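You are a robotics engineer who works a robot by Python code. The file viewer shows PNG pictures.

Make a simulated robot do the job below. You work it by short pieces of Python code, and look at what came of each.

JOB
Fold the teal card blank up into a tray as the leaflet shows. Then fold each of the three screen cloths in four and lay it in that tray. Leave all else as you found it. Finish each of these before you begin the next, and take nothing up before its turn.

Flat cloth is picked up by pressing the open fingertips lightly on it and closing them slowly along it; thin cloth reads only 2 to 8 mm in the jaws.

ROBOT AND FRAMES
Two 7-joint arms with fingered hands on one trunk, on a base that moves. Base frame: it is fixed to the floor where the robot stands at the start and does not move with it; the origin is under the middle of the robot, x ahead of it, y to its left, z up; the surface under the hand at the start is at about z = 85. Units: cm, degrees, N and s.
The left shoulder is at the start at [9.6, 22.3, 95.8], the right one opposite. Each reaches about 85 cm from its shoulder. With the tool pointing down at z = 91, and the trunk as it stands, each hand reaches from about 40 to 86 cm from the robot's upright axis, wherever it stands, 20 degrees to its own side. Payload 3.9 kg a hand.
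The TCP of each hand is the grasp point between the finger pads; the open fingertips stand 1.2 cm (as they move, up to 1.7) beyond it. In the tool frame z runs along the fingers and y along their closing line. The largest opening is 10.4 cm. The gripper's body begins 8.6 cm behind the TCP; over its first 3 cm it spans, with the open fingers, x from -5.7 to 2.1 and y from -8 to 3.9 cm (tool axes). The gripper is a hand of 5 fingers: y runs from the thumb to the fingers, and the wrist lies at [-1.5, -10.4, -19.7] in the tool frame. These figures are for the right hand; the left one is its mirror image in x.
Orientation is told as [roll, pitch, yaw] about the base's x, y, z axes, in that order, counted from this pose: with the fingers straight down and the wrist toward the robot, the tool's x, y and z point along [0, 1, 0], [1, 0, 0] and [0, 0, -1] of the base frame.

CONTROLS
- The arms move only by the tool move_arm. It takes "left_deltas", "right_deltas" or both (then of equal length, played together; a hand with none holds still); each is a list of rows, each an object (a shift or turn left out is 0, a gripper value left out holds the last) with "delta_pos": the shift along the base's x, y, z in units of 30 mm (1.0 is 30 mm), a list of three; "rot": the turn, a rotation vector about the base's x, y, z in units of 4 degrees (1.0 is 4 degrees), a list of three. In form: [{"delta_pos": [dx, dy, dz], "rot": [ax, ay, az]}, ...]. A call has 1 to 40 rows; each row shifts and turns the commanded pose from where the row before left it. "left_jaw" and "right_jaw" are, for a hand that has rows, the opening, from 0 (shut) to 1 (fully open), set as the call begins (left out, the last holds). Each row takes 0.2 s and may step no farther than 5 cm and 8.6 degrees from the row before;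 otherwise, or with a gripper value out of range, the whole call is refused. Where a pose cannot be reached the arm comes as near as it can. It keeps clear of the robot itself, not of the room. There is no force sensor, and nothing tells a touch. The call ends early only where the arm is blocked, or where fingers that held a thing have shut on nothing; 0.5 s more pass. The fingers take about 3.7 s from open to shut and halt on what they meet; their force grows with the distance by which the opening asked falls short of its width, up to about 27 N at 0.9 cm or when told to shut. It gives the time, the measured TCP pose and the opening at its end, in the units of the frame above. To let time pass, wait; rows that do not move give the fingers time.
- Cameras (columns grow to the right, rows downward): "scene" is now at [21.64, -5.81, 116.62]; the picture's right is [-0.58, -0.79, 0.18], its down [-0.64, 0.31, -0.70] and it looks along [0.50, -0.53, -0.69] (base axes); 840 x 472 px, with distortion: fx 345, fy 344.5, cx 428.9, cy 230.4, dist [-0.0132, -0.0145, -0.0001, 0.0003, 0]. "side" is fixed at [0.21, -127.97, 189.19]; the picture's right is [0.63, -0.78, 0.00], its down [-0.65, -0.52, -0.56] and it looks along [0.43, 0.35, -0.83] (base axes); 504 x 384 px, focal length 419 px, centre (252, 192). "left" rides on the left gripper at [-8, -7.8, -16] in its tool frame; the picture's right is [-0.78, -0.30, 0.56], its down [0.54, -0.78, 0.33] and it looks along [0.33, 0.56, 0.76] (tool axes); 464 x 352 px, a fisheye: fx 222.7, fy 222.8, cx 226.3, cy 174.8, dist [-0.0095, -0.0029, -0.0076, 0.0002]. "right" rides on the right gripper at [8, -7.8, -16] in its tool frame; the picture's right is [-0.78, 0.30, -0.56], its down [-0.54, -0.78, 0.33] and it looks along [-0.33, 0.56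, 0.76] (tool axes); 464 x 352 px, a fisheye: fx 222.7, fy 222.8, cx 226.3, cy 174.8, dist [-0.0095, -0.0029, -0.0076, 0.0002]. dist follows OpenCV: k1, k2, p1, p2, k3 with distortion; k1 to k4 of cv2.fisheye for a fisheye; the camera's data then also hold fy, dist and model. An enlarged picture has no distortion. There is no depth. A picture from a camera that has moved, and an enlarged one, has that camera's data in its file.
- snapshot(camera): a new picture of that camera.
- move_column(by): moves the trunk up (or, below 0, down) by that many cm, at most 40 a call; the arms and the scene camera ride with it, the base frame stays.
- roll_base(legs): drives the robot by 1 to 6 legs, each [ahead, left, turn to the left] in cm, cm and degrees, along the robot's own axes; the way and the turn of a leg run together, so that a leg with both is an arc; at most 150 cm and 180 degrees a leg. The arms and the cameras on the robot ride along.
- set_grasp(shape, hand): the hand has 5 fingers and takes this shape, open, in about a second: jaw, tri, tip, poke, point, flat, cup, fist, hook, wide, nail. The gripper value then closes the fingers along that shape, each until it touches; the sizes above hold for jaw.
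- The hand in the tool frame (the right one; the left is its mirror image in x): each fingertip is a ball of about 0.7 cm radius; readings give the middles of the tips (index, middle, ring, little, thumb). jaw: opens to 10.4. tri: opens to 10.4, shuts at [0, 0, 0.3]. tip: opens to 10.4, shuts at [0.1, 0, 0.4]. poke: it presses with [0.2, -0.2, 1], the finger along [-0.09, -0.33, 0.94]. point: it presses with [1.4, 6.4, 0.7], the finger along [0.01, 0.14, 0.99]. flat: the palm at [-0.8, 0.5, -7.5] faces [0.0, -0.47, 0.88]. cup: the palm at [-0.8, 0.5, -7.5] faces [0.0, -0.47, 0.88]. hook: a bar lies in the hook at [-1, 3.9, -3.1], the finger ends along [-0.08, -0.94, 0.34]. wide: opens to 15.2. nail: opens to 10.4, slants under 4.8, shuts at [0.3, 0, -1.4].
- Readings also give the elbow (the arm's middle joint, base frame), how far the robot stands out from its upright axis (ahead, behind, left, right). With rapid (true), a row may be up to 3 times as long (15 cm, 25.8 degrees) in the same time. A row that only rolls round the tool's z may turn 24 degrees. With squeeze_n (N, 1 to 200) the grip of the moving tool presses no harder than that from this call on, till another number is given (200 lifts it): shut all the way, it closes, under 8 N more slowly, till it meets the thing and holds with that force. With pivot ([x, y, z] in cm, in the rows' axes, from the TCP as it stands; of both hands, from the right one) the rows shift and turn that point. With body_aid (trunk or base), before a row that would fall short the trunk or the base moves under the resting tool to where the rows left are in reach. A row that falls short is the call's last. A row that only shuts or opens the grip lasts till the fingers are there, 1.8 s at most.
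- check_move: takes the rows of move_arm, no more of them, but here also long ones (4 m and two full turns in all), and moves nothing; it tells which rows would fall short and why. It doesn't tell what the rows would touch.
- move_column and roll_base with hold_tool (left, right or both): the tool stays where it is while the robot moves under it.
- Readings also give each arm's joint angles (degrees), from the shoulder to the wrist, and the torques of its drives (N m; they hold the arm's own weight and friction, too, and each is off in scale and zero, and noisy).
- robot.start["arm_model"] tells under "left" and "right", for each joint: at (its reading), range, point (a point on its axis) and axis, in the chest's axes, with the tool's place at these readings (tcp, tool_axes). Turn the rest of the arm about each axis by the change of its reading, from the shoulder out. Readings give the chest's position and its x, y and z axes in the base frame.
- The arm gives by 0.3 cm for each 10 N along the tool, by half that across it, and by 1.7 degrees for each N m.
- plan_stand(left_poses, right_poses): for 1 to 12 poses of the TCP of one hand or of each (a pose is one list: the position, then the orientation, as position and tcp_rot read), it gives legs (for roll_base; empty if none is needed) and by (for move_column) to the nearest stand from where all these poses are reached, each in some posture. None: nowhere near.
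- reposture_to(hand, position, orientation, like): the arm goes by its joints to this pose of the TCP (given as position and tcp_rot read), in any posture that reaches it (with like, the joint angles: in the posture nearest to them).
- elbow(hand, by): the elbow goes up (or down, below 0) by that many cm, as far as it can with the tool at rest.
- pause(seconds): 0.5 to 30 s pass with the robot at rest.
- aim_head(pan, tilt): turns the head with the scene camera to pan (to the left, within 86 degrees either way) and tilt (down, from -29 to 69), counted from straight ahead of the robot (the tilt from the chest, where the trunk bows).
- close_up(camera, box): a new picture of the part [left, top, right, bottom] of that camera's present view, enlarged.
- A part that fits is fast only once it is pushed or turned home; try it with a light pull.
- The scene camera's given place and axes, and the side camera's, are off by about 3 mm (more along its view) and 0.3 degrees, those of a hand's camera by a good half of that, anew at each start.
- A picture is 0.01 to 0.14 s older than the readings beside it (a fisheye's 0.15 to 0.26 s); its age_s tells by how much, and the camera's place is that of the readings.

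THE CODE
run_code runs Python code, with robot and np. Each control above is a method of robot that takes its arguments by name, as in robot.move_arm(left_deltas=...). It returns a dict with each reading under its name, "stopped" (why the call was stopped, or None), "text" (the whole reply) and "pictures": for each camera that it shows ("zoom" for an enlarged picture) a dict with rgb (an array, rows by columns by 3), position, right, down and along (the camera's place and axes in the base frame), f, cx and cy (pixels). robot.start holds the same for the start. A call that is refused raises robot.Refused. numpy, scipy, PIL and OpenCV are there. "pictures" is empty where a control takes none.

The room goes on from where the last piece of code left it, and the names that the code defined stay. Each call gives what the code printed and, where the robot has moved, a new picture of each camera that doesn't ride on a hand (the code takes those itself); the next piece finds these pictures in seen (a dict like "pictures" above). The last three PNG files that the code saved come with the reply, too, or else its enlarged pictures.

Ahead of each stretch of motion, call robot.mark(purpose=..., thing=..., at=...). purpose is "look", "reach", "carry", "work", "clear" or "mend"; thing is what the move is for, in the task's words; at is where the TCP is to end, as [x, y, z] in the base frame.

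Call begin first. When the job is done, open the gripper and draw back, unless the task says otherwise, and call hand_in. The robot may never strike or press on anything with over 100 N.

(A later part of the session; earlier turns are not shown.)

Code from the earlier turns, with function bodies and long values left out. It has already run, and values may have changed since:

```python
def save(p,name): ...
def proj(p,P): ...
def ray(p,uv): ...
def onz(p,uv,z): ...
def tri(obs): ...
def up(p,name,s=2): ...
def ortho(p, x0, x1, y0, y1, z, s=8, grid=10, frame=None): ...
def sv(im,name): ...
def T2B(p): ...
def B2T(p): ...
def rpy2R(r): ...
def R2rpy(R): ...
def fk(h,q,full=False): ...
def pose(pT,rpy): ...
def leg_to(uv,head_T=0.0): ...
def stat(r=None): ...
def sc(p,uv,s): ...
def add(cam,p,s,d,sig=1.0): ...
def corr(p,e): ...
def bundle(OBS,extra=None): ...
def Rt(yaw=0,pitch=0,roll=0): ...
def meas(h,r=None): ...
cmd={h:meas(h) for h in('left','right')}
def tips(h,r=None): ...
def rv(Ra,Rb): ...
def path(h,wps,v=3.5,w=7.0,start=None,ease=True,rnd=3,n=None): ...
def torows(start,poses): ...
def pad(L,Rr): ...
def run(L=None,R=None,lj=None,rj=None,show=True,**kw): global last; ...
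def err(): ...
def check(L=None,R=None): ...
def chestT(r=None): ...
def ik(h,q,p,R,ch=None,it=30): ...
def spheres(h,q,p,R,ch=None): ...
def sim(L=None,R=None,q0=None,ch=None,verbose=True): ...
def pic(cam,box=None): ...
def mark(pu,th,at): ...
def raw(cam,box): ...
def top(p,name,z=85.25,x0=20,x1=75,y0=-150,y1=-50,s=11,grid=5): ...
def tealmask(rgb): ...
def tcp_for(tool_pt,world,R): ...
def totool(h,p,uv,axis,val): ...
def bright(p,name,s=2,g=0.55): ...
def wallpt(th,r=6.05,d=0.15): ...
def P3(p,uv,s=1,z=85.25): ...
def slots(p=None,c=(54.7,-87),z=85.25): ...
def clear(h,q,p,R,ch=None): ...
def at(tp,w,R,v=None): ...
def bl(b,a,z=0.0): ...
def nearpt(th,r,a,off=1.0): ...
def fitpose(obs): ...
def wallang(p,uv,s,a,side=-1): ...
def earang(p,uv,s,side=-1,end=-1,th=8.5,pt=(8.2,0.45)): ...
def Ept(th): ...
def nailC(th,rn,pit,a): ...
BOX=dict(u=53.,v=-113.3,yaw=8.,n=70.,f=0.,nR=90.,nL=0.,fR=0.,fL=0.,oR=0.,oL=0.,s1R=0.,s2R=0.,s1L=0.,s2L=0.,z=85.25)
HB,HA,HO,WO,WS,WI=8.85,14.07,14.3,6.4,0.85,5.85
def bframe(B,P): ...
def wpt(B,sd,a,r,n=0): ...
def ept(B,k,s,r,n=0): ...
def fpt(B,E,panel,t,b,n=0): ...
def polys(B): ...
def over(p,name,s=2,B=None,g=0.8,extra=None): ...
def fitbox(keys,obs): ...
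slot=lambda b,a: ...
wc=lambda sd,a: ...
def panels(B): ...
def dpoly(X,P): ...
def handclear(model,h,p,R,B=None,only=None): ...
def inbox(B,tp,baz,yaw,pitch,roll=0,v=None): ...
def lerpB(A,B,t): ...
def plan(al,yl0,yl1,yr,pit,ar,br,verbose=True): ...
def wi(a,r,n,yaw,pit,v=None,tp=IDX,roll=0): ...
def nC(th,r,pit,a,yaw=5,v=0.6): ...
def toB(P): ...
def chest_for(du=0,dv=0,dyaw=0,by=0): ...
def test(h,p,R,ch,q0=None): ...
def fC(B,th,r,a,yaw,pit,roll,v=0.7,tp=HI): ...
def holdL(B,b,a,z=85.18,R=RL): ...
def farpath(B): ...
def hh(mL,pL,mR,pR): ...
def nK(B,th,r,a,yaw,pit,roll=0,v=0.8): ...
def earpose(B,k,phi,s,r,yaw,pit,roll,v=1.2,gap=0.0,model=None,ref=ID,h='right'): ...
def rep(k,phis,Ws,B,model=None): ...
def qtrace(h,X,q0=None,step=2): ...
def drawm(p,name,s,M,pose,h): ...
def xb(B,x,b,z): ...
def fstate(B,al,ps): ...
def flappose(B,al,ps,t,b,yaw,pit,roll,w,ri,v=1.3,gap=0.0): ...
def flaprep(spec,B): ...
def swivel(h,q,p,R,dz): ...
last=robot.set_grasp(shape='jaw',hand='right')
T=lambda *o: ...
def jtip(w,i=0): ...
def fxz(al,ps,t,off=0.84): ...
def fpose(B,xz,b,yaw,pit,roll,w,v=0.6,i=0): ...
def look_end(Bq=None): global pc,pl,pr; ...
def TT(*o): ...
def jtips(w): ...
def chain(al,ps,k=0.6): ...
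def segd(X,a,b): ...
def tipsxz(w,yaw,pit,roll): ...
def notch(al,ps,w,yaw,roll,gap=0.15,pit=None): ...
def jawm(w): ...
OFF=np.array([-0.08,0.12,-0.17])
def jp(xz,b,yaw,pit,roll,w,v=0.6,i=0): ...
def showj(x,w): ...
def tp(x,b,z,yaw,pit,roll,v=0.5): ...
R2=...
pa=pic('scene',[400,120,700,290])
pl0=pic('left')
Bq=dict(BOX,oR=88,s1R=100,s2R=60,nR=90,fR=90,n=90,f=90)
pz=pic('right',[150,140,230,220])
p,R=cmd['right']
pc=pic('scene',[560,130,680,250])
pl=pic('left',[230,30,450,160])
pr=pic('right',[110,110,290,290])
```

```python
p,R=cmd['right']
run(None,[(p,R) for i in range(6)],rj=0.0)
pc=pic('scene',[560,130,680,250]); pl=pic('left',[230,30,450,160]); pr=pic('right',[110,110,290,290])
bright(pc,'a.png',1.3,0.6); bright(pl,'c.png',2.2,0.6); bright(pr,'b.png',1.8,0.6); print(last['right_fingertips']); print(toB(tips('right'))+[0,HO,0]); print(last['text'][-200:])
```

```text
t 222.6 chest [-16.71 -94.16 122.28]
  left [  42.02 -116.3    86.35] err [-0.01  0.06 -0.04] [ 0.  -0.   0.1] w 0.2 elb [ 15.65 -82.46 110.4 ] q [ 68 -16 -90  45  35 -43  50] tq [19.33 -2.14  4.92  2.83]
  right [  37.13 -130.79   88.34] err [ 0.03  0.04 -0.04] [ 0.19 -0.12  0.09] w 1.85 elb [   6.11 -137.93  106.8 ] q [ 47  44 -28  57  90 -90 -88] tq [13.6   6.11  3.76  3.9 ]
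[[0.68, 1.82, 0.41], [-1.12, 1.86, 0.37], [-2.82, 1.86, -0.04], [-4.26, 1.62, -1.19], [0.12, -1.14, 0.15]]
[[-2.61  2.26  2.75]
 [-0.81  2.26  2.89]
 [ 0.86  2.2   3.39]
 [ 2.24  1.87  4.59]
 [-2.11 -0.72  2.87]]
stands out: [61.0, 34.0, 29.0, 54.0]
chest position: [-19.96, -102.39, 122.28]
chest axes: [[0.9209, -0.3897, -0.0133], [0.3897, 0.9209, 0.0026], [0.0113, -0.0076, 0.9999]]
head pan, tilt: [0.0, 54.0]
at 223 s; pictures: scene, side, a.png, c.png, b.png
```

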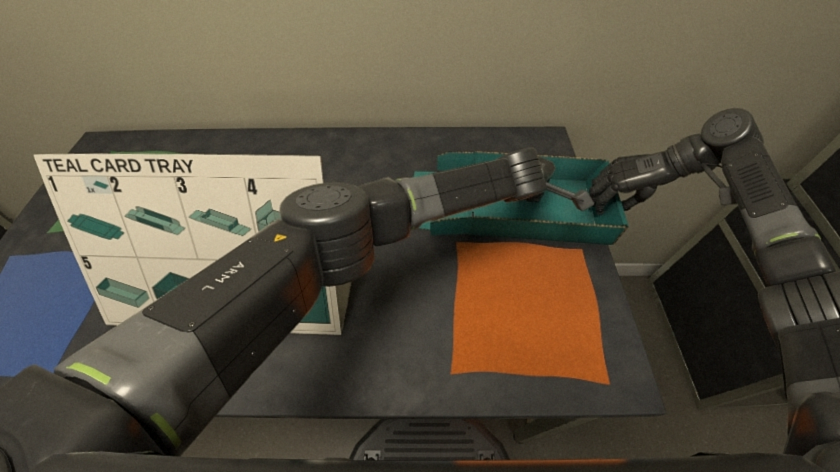

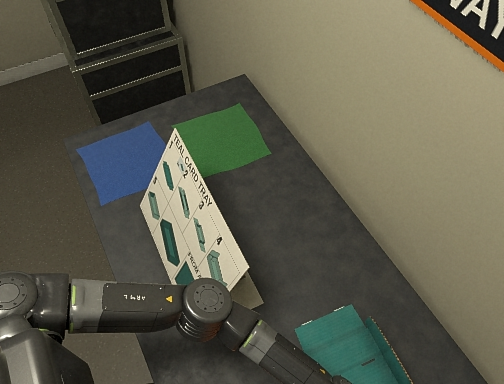

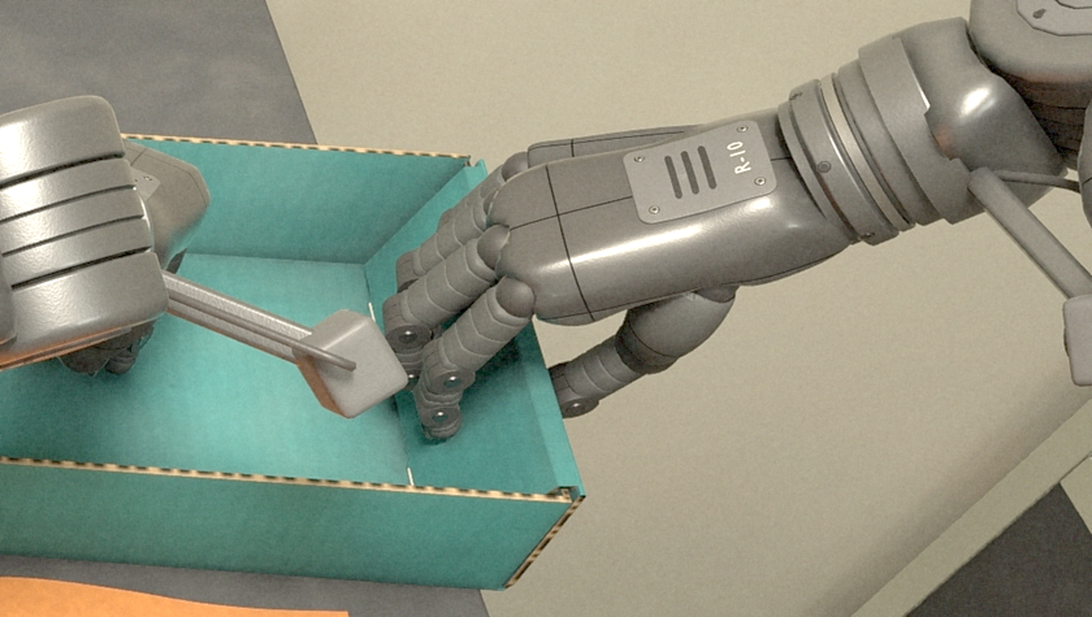

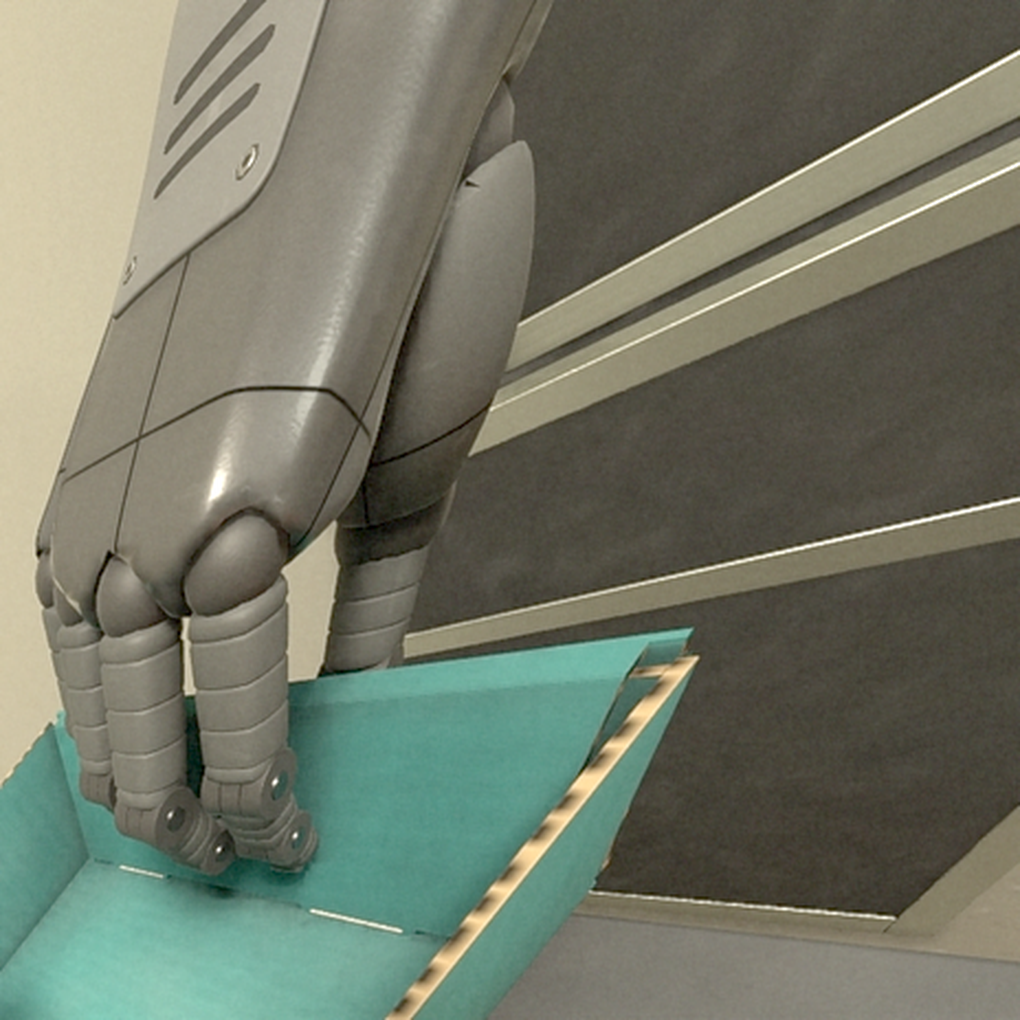

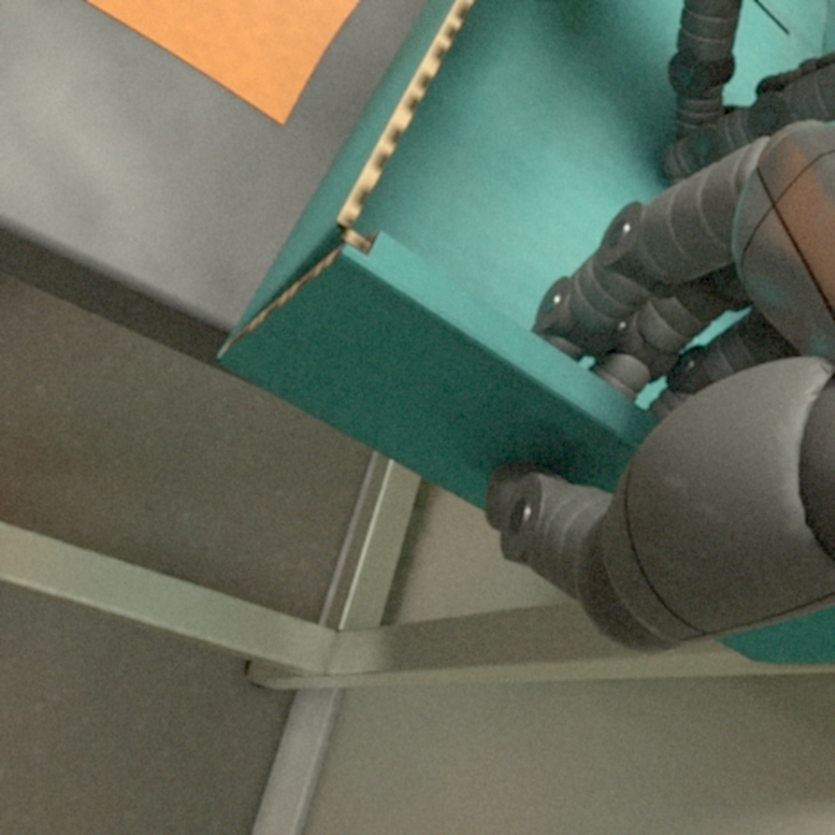

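```python
p,R=cmd['right']; Rn=Rt(BOX['yaw']+89,2,0)
Rr=path('right',[(p+[0,0.1,-1.95],Rn,0.4)],rnd=1); Rr+=[Rr[-1]]*3
mark('work','teal card blank',Rr[-1][0])
run(None,Rr,rj=0.0)
pc=pic('scene',[560,130,680,250]); pl=pic('left',[230,30,450,160]); pr=pic('right',[110,110,290,290])
bright(pc,'a.png',1.3,0.6); bright(pl,'c.png',2.2,0.6); bright(pr,'b.png',1.8,0.6); print(last['right_fingertips']); print(toB(tips('right'))+[0,HO,0]); print(last['text'][-200:])
```

```text
t 224.3 chest [-17.11 -93.98 122.28]
  left [  41.76 -116.21   86.39] err [-0.27  0.16  0.  ] [ 0.03 -0.14  0.12] w 0.2 elb [ 15.6  -82.59 110.4 ] q [ 68 -16 -90  44  35 -43  50] tq [21.54 -2.54  6.32  3.79]
  right [  37.14 -130.7    88.15] err [0.04 0.03 1.72] [ 0.84 -1.5   0.18] w 1.99 elb [   7.23 -137.23  107.1 ] q [ 50  42 -30  53  89 -91 -89] tq [ 0.19  0.93 -3.14 -0.73]
[[0.58, 1.68, 0.33], [-1.08, 1.71, 0.32], [-2.81, 1.65, -0.15], [-4.26, 1.62, -1.19], [0.12, -1.32, 0.21]]
[[-2.52  2.2   2.64]
 [-0.86  2.21  2.7 ]
 [ 0.85  2.1   3.2 ]
 [ 2.28  1.99  4.28]
 [-2.11 -0.81  2.62]]
7]
stands out: [61.0, 34.0, 29.0, 54.0]
chest position: [-20.26, -102.07, 122.28]
chest axes: [[0.9208, -0.3898, -0.0099], [0.3899, 0.9209, 0.0011], [0.0087, -0.0049, 1.0]]
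head pan, tilt: [0.0, 54.0]
at 224 s; pictures: scene, side, a.png, c.png, b.png
```

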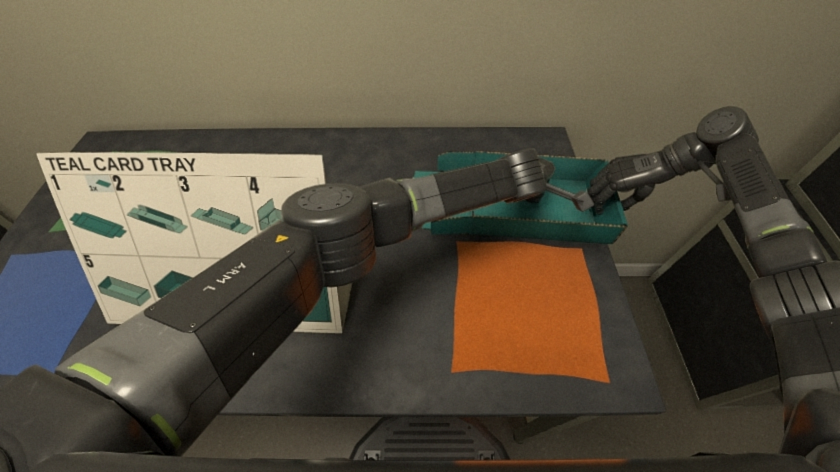

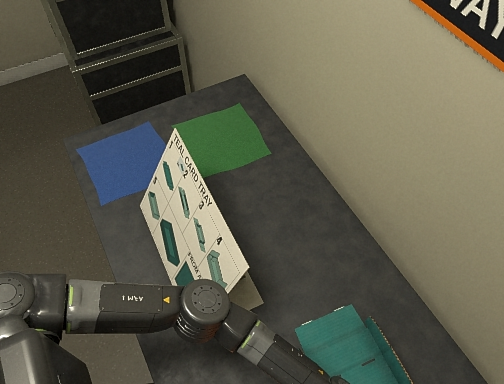

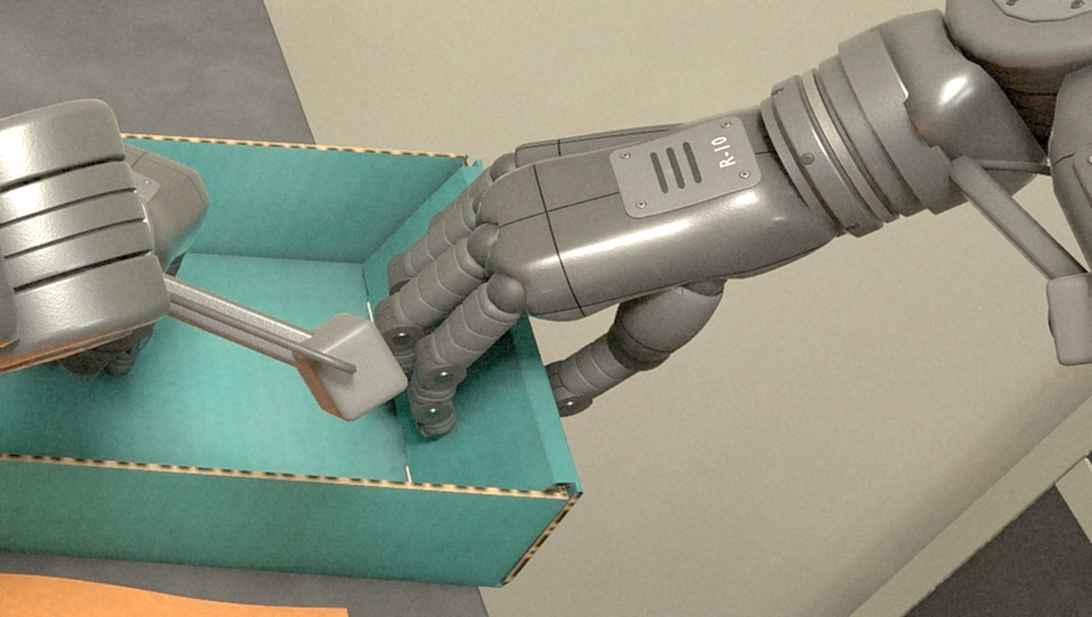

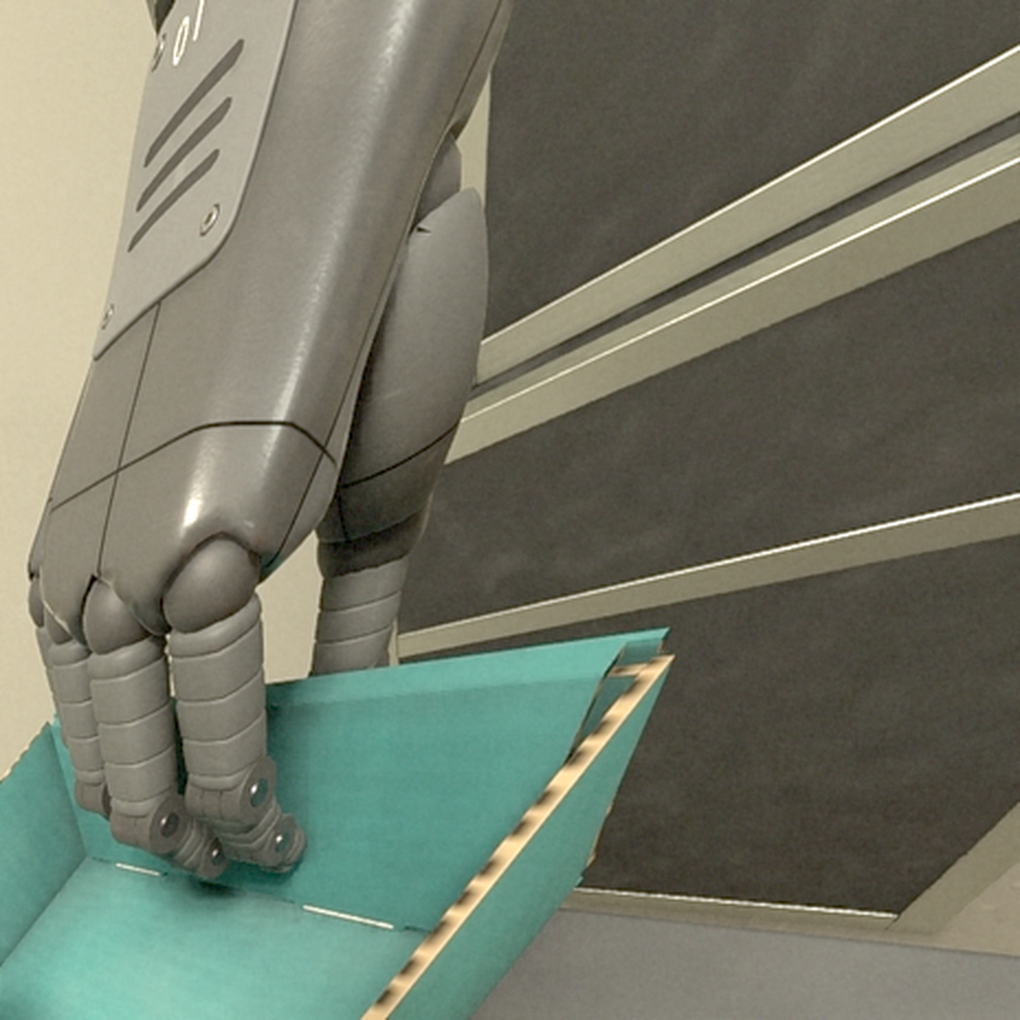

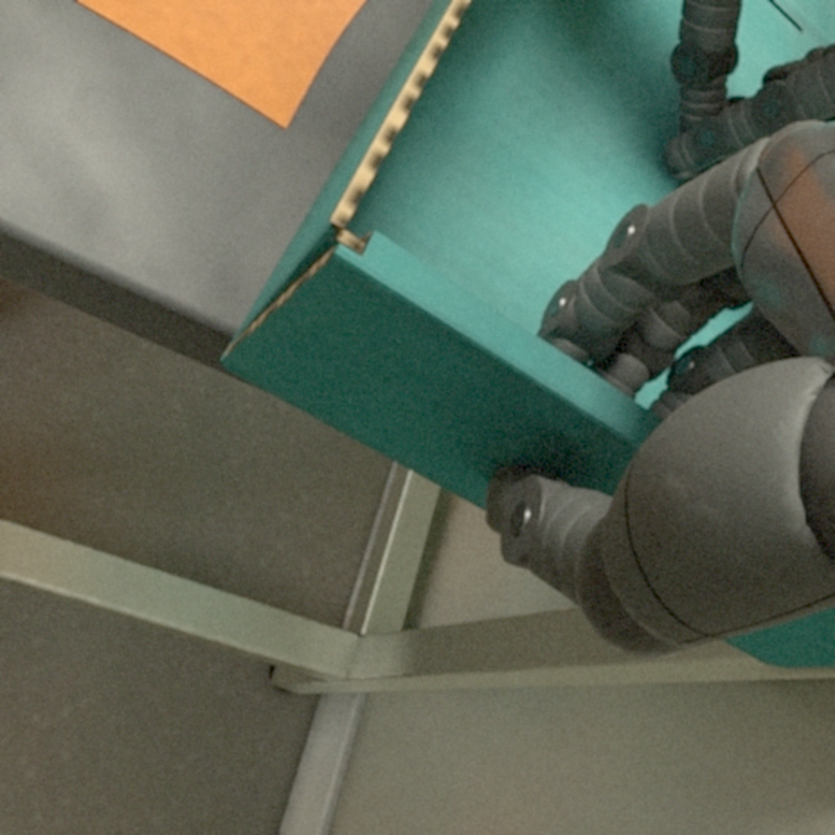

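```python
thp=np.array([0.12,-1.2,0.2])
x=at(thp,xb(BOX,-0.72,-2.1,2.78),Rt(BOX['yaw']+89,12,-2),0.5)
x0=at(thp,xb(BOX,-0.72,-2.1,2.7),Rt(BOX['yaw']+89,4,-2),0.9)
Rr=path('right',[x0,x],rnd=1,w=2.7); Rr+=[Rr[-1]]*3; print(len(Rr))
mark('work','teal card blank',Rr[-1][0])
run(None,Rr,rj=0.0)
pc=pic('scene',[560,130,680,250]); pl=pic('left',[230,30,450,160]); pr=pic('right',[110,110,290,290])
bright(pc,'a.png',1.3,0.6); bright(pl,'c.png',2.2,0.6); bright(pr,'b.png',1.8,0.6); print(last['right_fingertips']); print(toB(tips('right'))+[0,HO,0]); print(last['text'][-200:])
```

```text
8
t 226.4 chest [-16.69 -94.17 122.28]
  left [  42.15 -116.19   86.42] err [0.12 0.18 0.03] [ 0.17 -0.1   0.23] w 0.29 elb [ 15.7  -82.33 110.5 ] q [ 68 -16 -90  45  35 -43  50] tq [18.69 -2.21  5.24  3.81]
  right [  37.14 -130.75   88.37] err [ 0.    0.03 -0.11] [-0.14 -0.38  0.06] w 1.68 elb [   6.73 -137.34  106.6 ] q [ 48  42 -25  49  95 -93 -94] tq [15.89  5.86  4.56  5.1 ]
[[0.56, 1.38, 0.24], [-1.11, 1.55, 0.18], [-2.74, 1.52, -0.14], [-4.23, 1.51, -1.22], [0.11, -0.64, 0.01]]
[[-2.5   1.86  3.15]
 [-0.83  1.97  3.31]
 [ 0.79  1.84  3.68]
 [ 2.22  1.57  4.8 ]
 [-2.09 -0.18  2.97]]
stands out: [61.0, 34.0, 29.0, 57.0]
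chest position: [-19.94, -102.41, 122.28]
chest axes: [[0.9208, -0.3897, -0.0136], [0.3898, 0.9209, 0.0027], [0.0115, -0.0078, 0.9999]]
head pan, tilt: [0.0, 54.0]
at 227 s; pictures: scene, side, a.png, c.png, b.png
```

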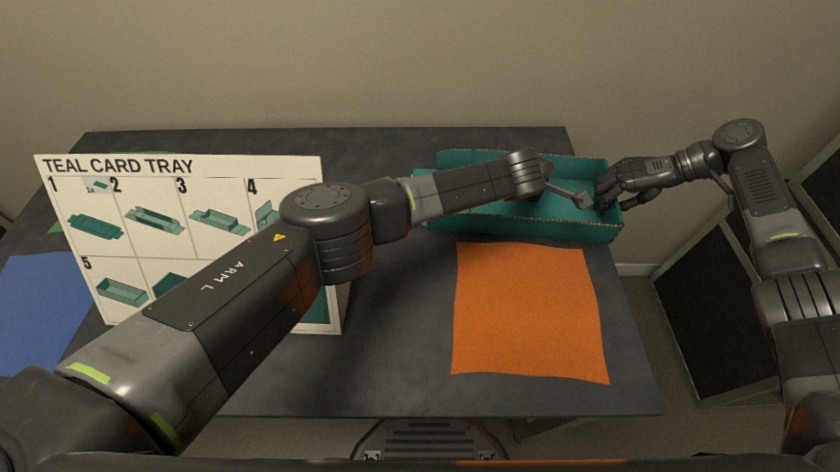

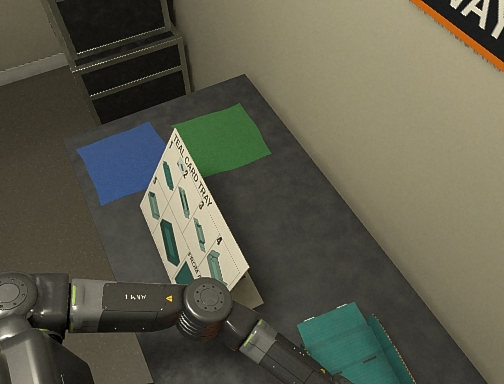

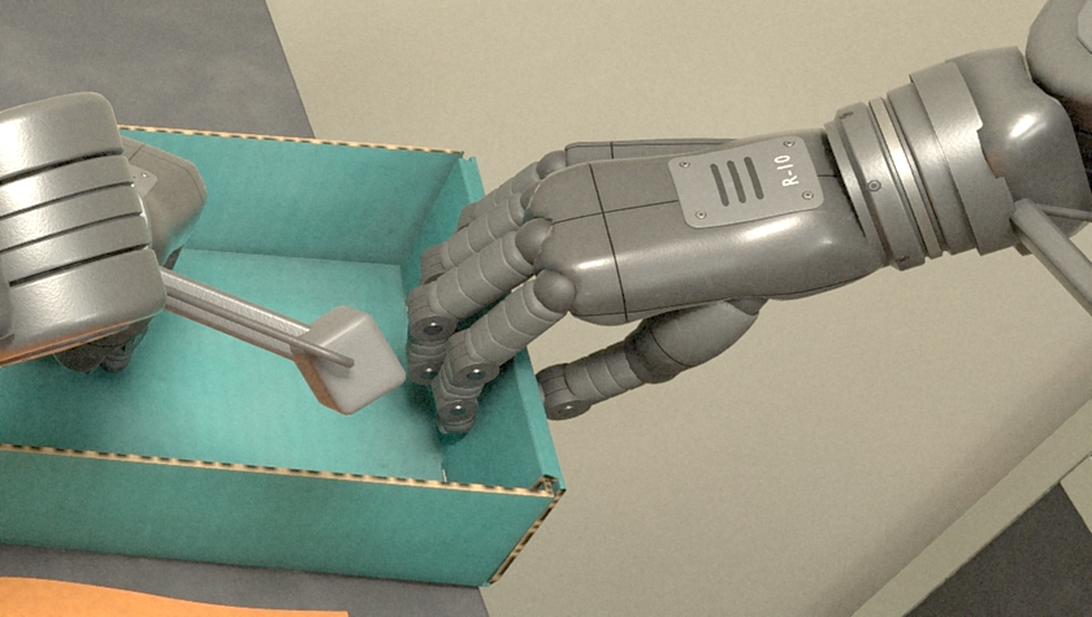

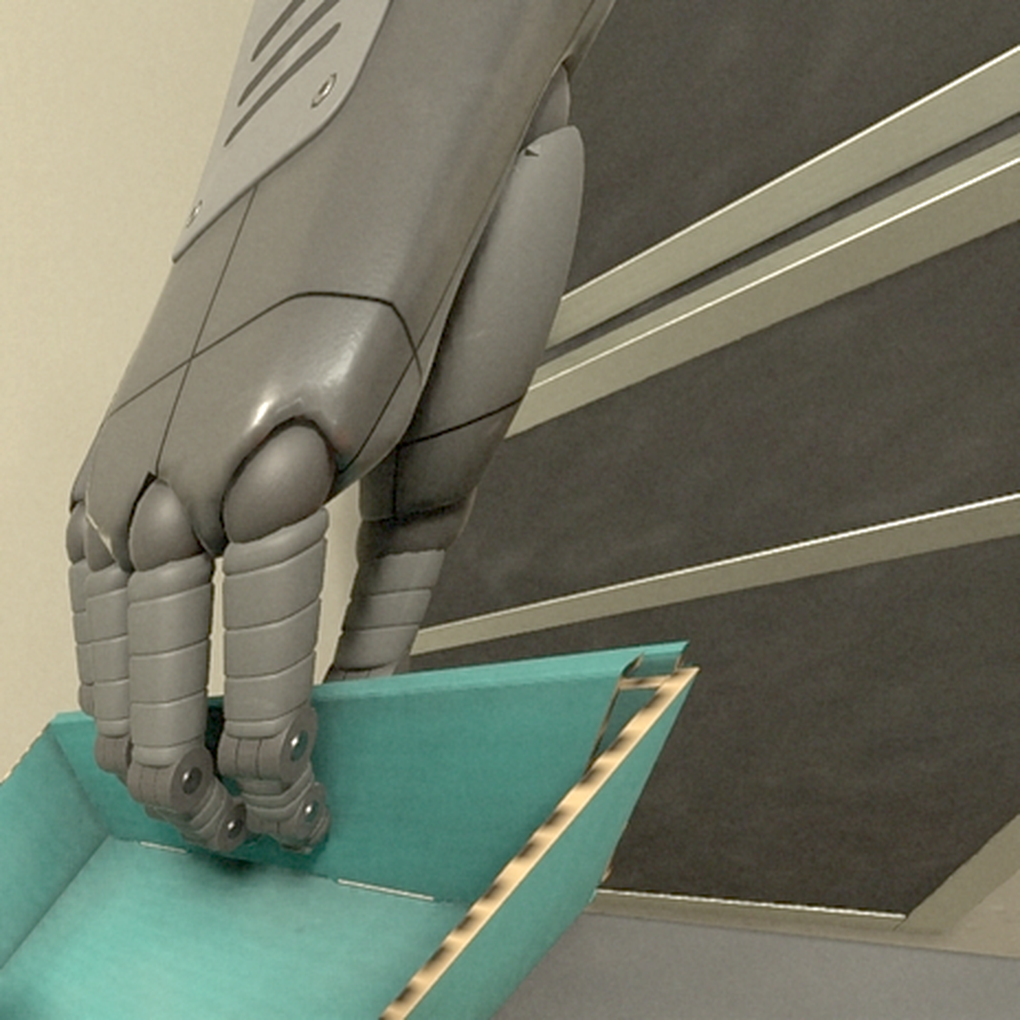

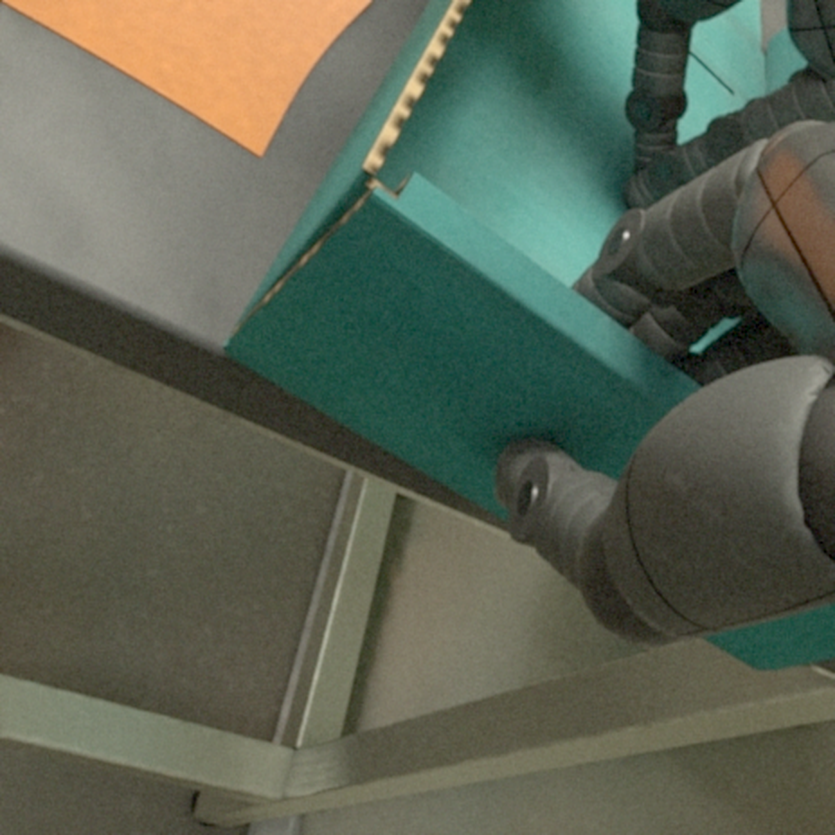

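```python
pz=pic('left',[345,95,400,140]); bright(pz,'a.png',2,0.6)
pz2=pic('left',[265,75,310,120]); bright(pz2,'b.png',2,0.6)
pa=pic('scene',[400,120,700,290]); pS=pic('side',[290,295,420,384]); pl0=pic('left')
Bq=dict(BOX,oR=90,s1R=90,s2R=90,nR=90,fR=90,n=88,f=88); over(pa,'c.png',1.3,B=Bq)
```

```text
at 227 s; pictures: a.png, b.png, c.png
```

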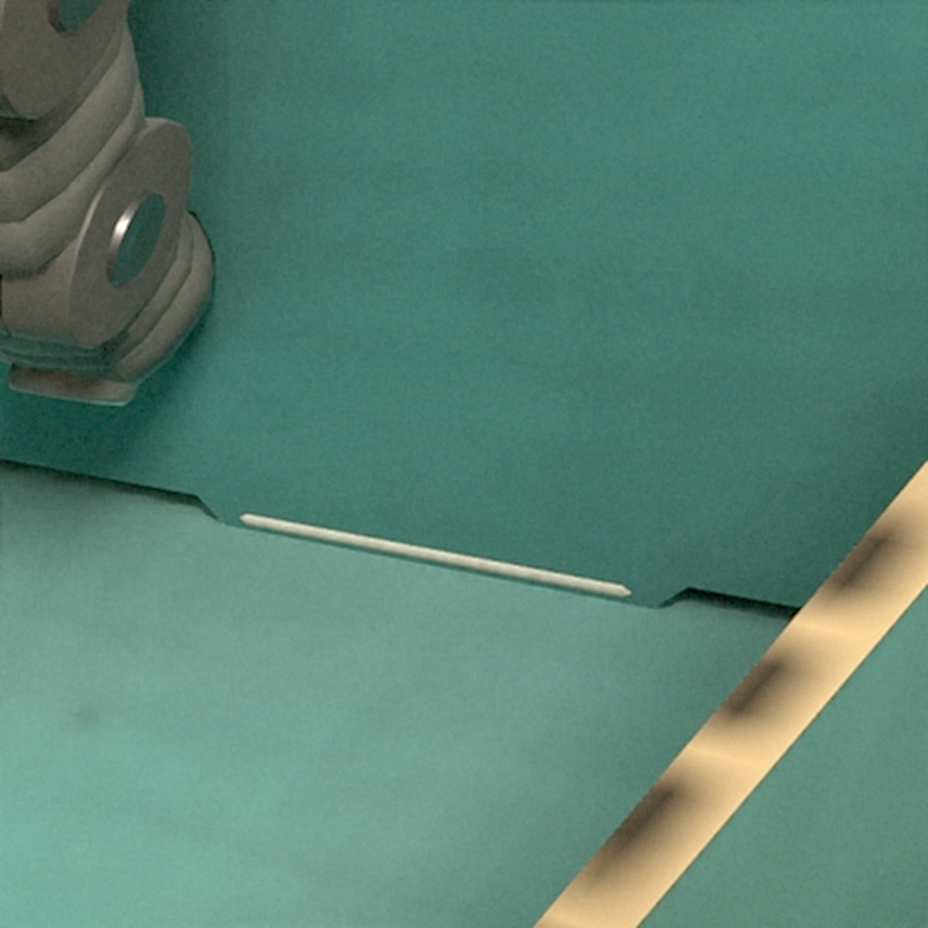

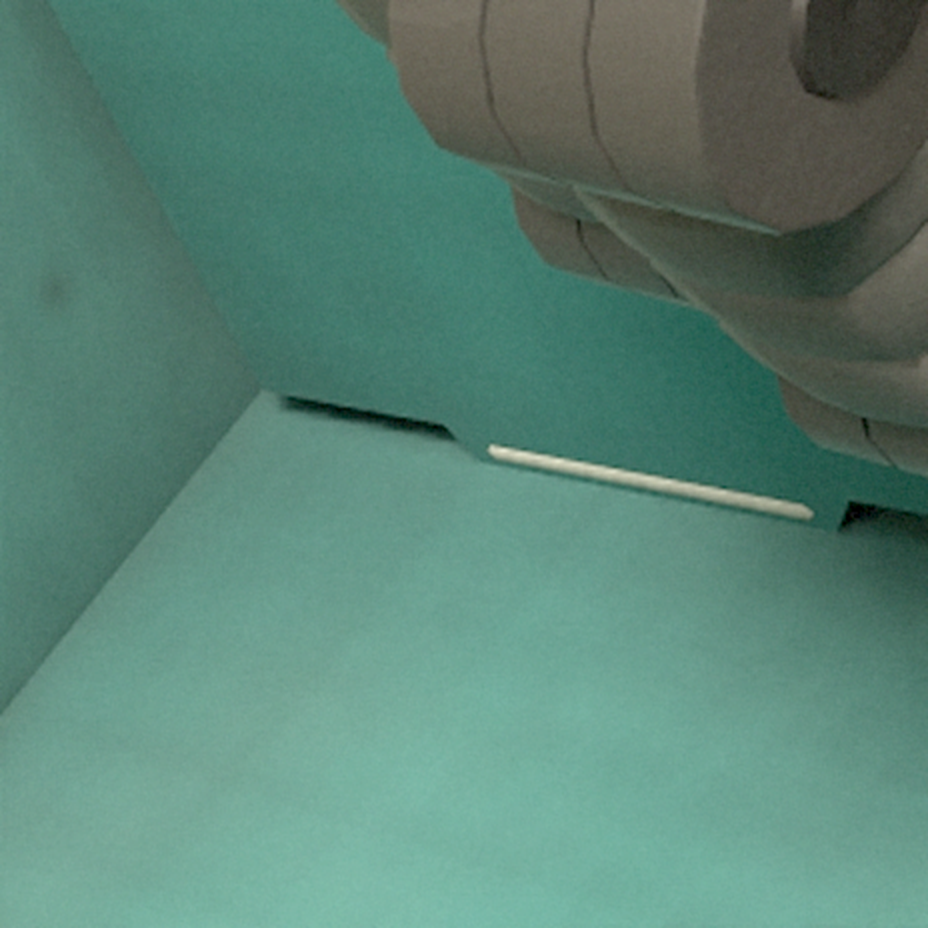

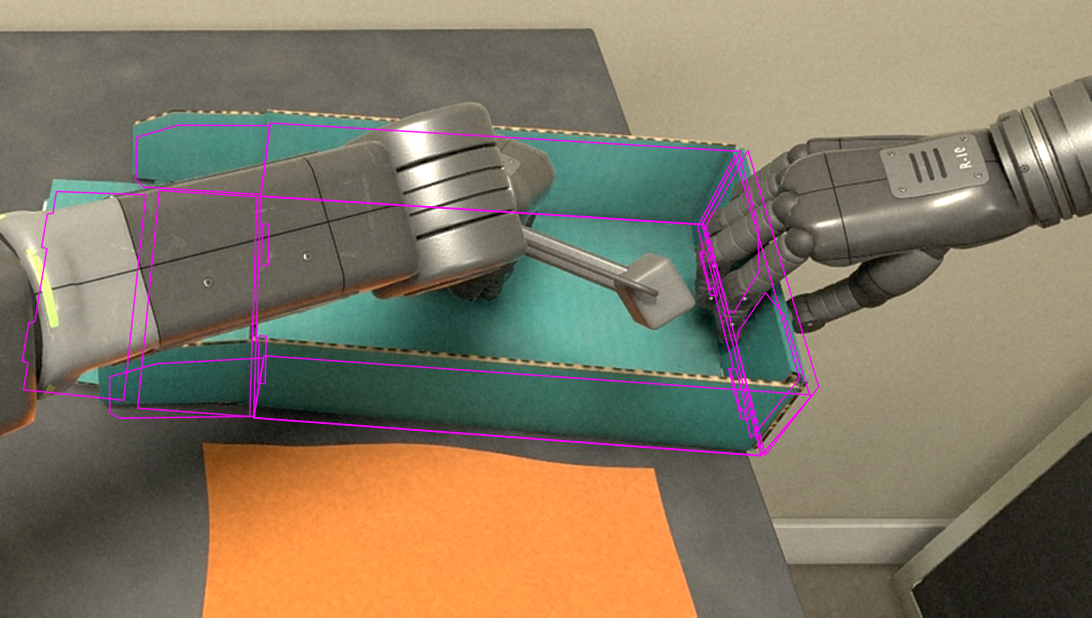

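```python
thp=np.array([0.1,-0.64,0.0])
x=at(thp,xb(BOX,-0.2,-2.1,2.3),Rt(BOX['yaw']+88.5,1,-2),0.2)
Rr=path('right',[x],rnd=1,w=2.7); Rr+=[Rr[-1]]*2; print(len(Rr))
mark('work','teal card blank',Rr[-1][0])
run(None,Rr,rj=0.0)
pz=pic('left',[325,80,400,140]); bright(pz,'a.png',2,0.6); pc=pic('scene',[560,130,680,250]); bright(pc,'b.png',1.3,0.6); pr=pic('right',[130,130,250,250]); bright(pr,'c.png',1.8,0.6)
print(last['right_fingertips']); print(toB(tips('right'))+[0,HO,0]); print(last['text'][-200:])
```

```text
7
t 228.6 chest [-16.85 -94.04 122.28]
  left [  42.   -116.17   86.38] err [-0.03  0.19 -0.01] [ 0.17 -0.1   0.13] w 0.26 elb [ 15.69 -82.55 110.5 ] q [ 68 -16 -90  44  35 -43  50] tq [18.87 -2.73  4.96  3.98]
  right [  37.2  -130.63   88.09] err [0.07 0.13 0.53] [ 0.65 -0.48  0.14] w 1.34 elb [   6.53 -137.64  106.7 ] q [ 48  43 -29  56  88 -90 -87] tq [10.34  4.91  2.01  1.75]
[[0.63, 1.11, 0.33], [-1.12, 1.24, 0.22], [-2.73, 1.25, -0.14], [-4.2, 1.29, -1.3], [0.07, -0.66, -0.03]]
[[-2.51  1.7   2.52]
 [-0.77  1.79  2.7 ]
 [ 0.83  1.75  3.13]
 [ 2.25  1.72  4.35]
 [-2.01 -0.09  2.85]]
stands out: [61.0, 34.0, 29.0, 53.0]
chest position: [-20.04, -102.23, 122.28]
chest axes: [[0.9209, -0.3897, -0.0122], [0.3897, 0.9209, 0.0016], [0.0106, -0.0063, 0.9999]]
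head pan, tilt: [0.0, 54.0]
at 229 s; pictures: scene, side, a.png, b.png, c.png
```

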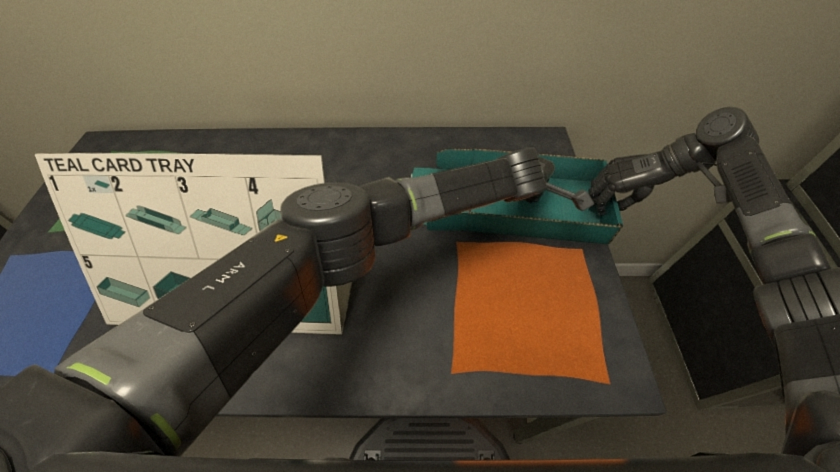

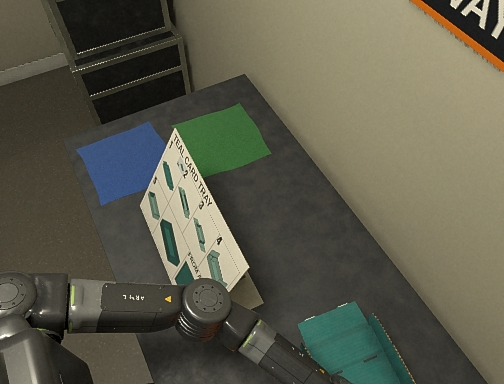

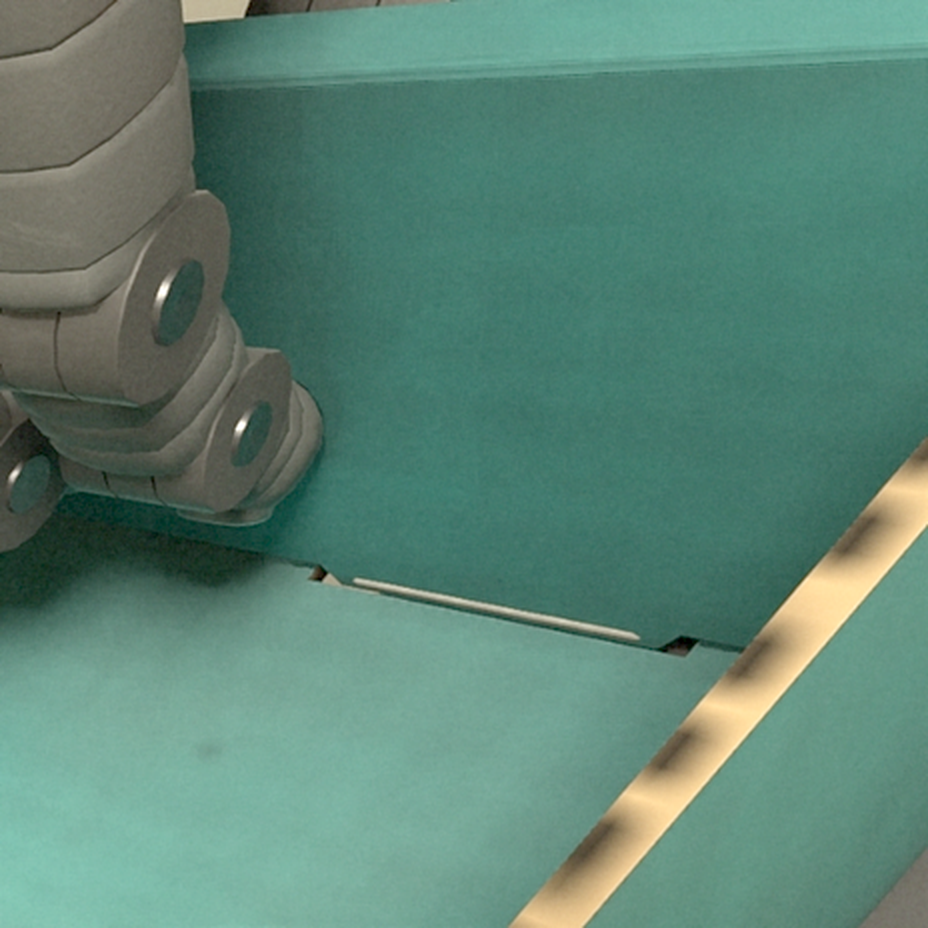

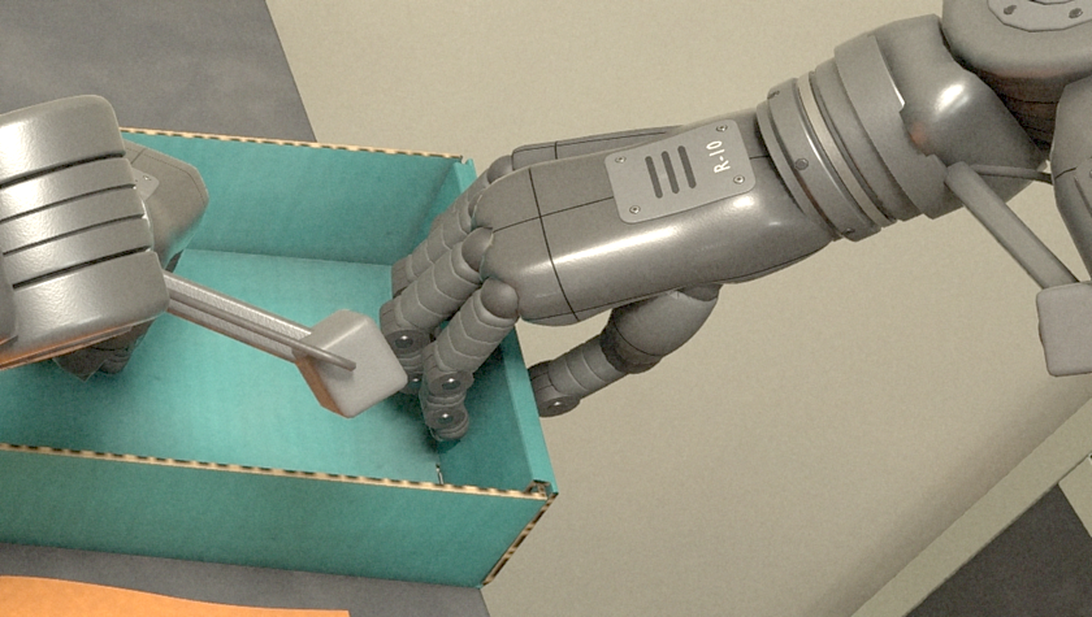

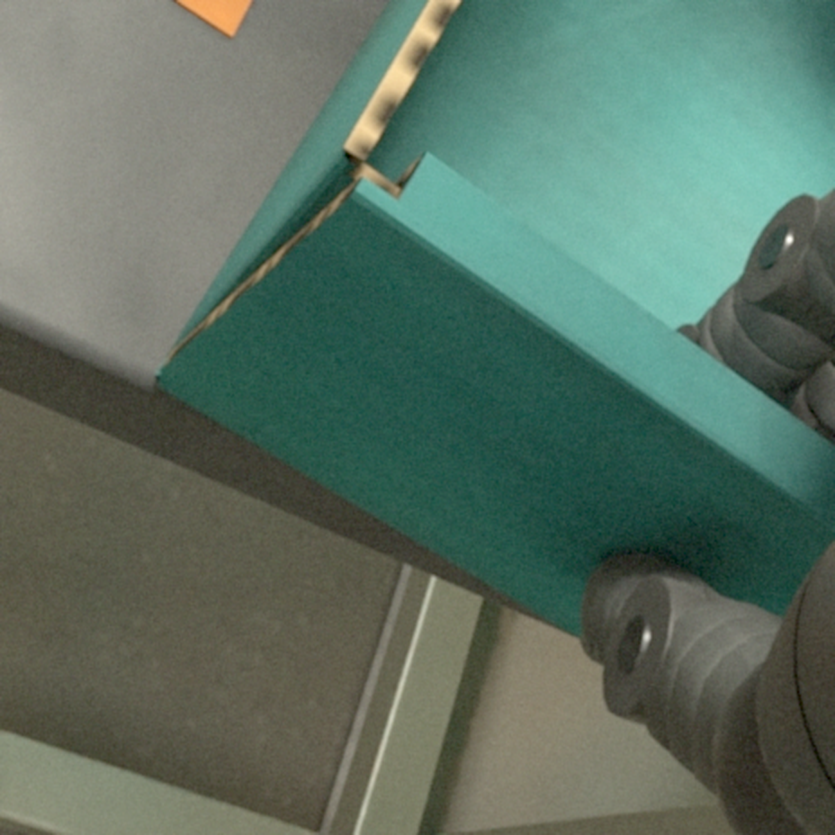

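```python
pa=pic('scene',[400,120,700,290]); pS=pic('side',[290,295,420,384]); pl0=pic('left')
BOX.update(oR=90,s1R=90,s2R=90,nR=90,fR=90,n=88,f=88)
bright(pS,'a.png',2,0.8); bright(pl0,'b.png',2.2,0.8); bright(pa,'c.png',1.3,0.8); print(last['text'])
```

```text
time: 228.6
left_position: [25.44, -145.64, 86.38]
left_tcp_rot: [0.2, -9.5, -53.4]
left_width: 0.26
left_shape: jaw
left_fingertips: [[-0.79, 0.19, 0.47], [1.07, -0.02, 0.27], [2.75, 0.35, 0.01], [4.29, 0.63, -1.22], [0.21, -0.44, -0.3]]
left_joint angles: [68.2, -16.2, -89.7, 44.5, 35.4, -43.1, 49.9]
left_joint torques: [18.87, -2.73, 4.96, 3.98, 0.05, 0.67, 0.16]
left_elbow: [14.4, -104.4, 110.5]
right_position: [15.36, -157.06, 88.09]
right_tcp_rot: [-2.4, -1.7, 60.2]
right_width: 1.34
right_shape: jaw
right_fingertips: [[0.63, 1.11, 0.33], [-1.12, 1.24, 0.22], [-2.73, 1.25, -0.14], [-4.2, 1.29, -1.3], [0.07, -0.66, -0.03]]
right_joint angles: [47.8, 42.7, -28.8, 56.5, 87.9, -90.0, -87.0]
right_joint torques: [10.34, 4.91, 2.01, 1.75, -0.33, 0.57, 0.02]
right_elbow: [-15.6, -151.5, 106.7]
right joints allow a turn about the tool's z of: [270.0, -50.0]
trunk travel left (down, up): [-33.7, 5.4]
robot x, y, heading: [-17.5, -102.99, -22.7]
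stands out: [61.0, 34.0, 29.0, 53.0]
chest position: [-20.04, -102.23, 122.28]
chest axes: [[0.9209, -0.3897, -0.0122], [0.3897, 0.9209, 0.0016], [0.0106, -0.0063, 0.9999]]
head pan, tilt: [0.0, 54.0]
at 229 s; pictures: a.png, b.png, c.png
```

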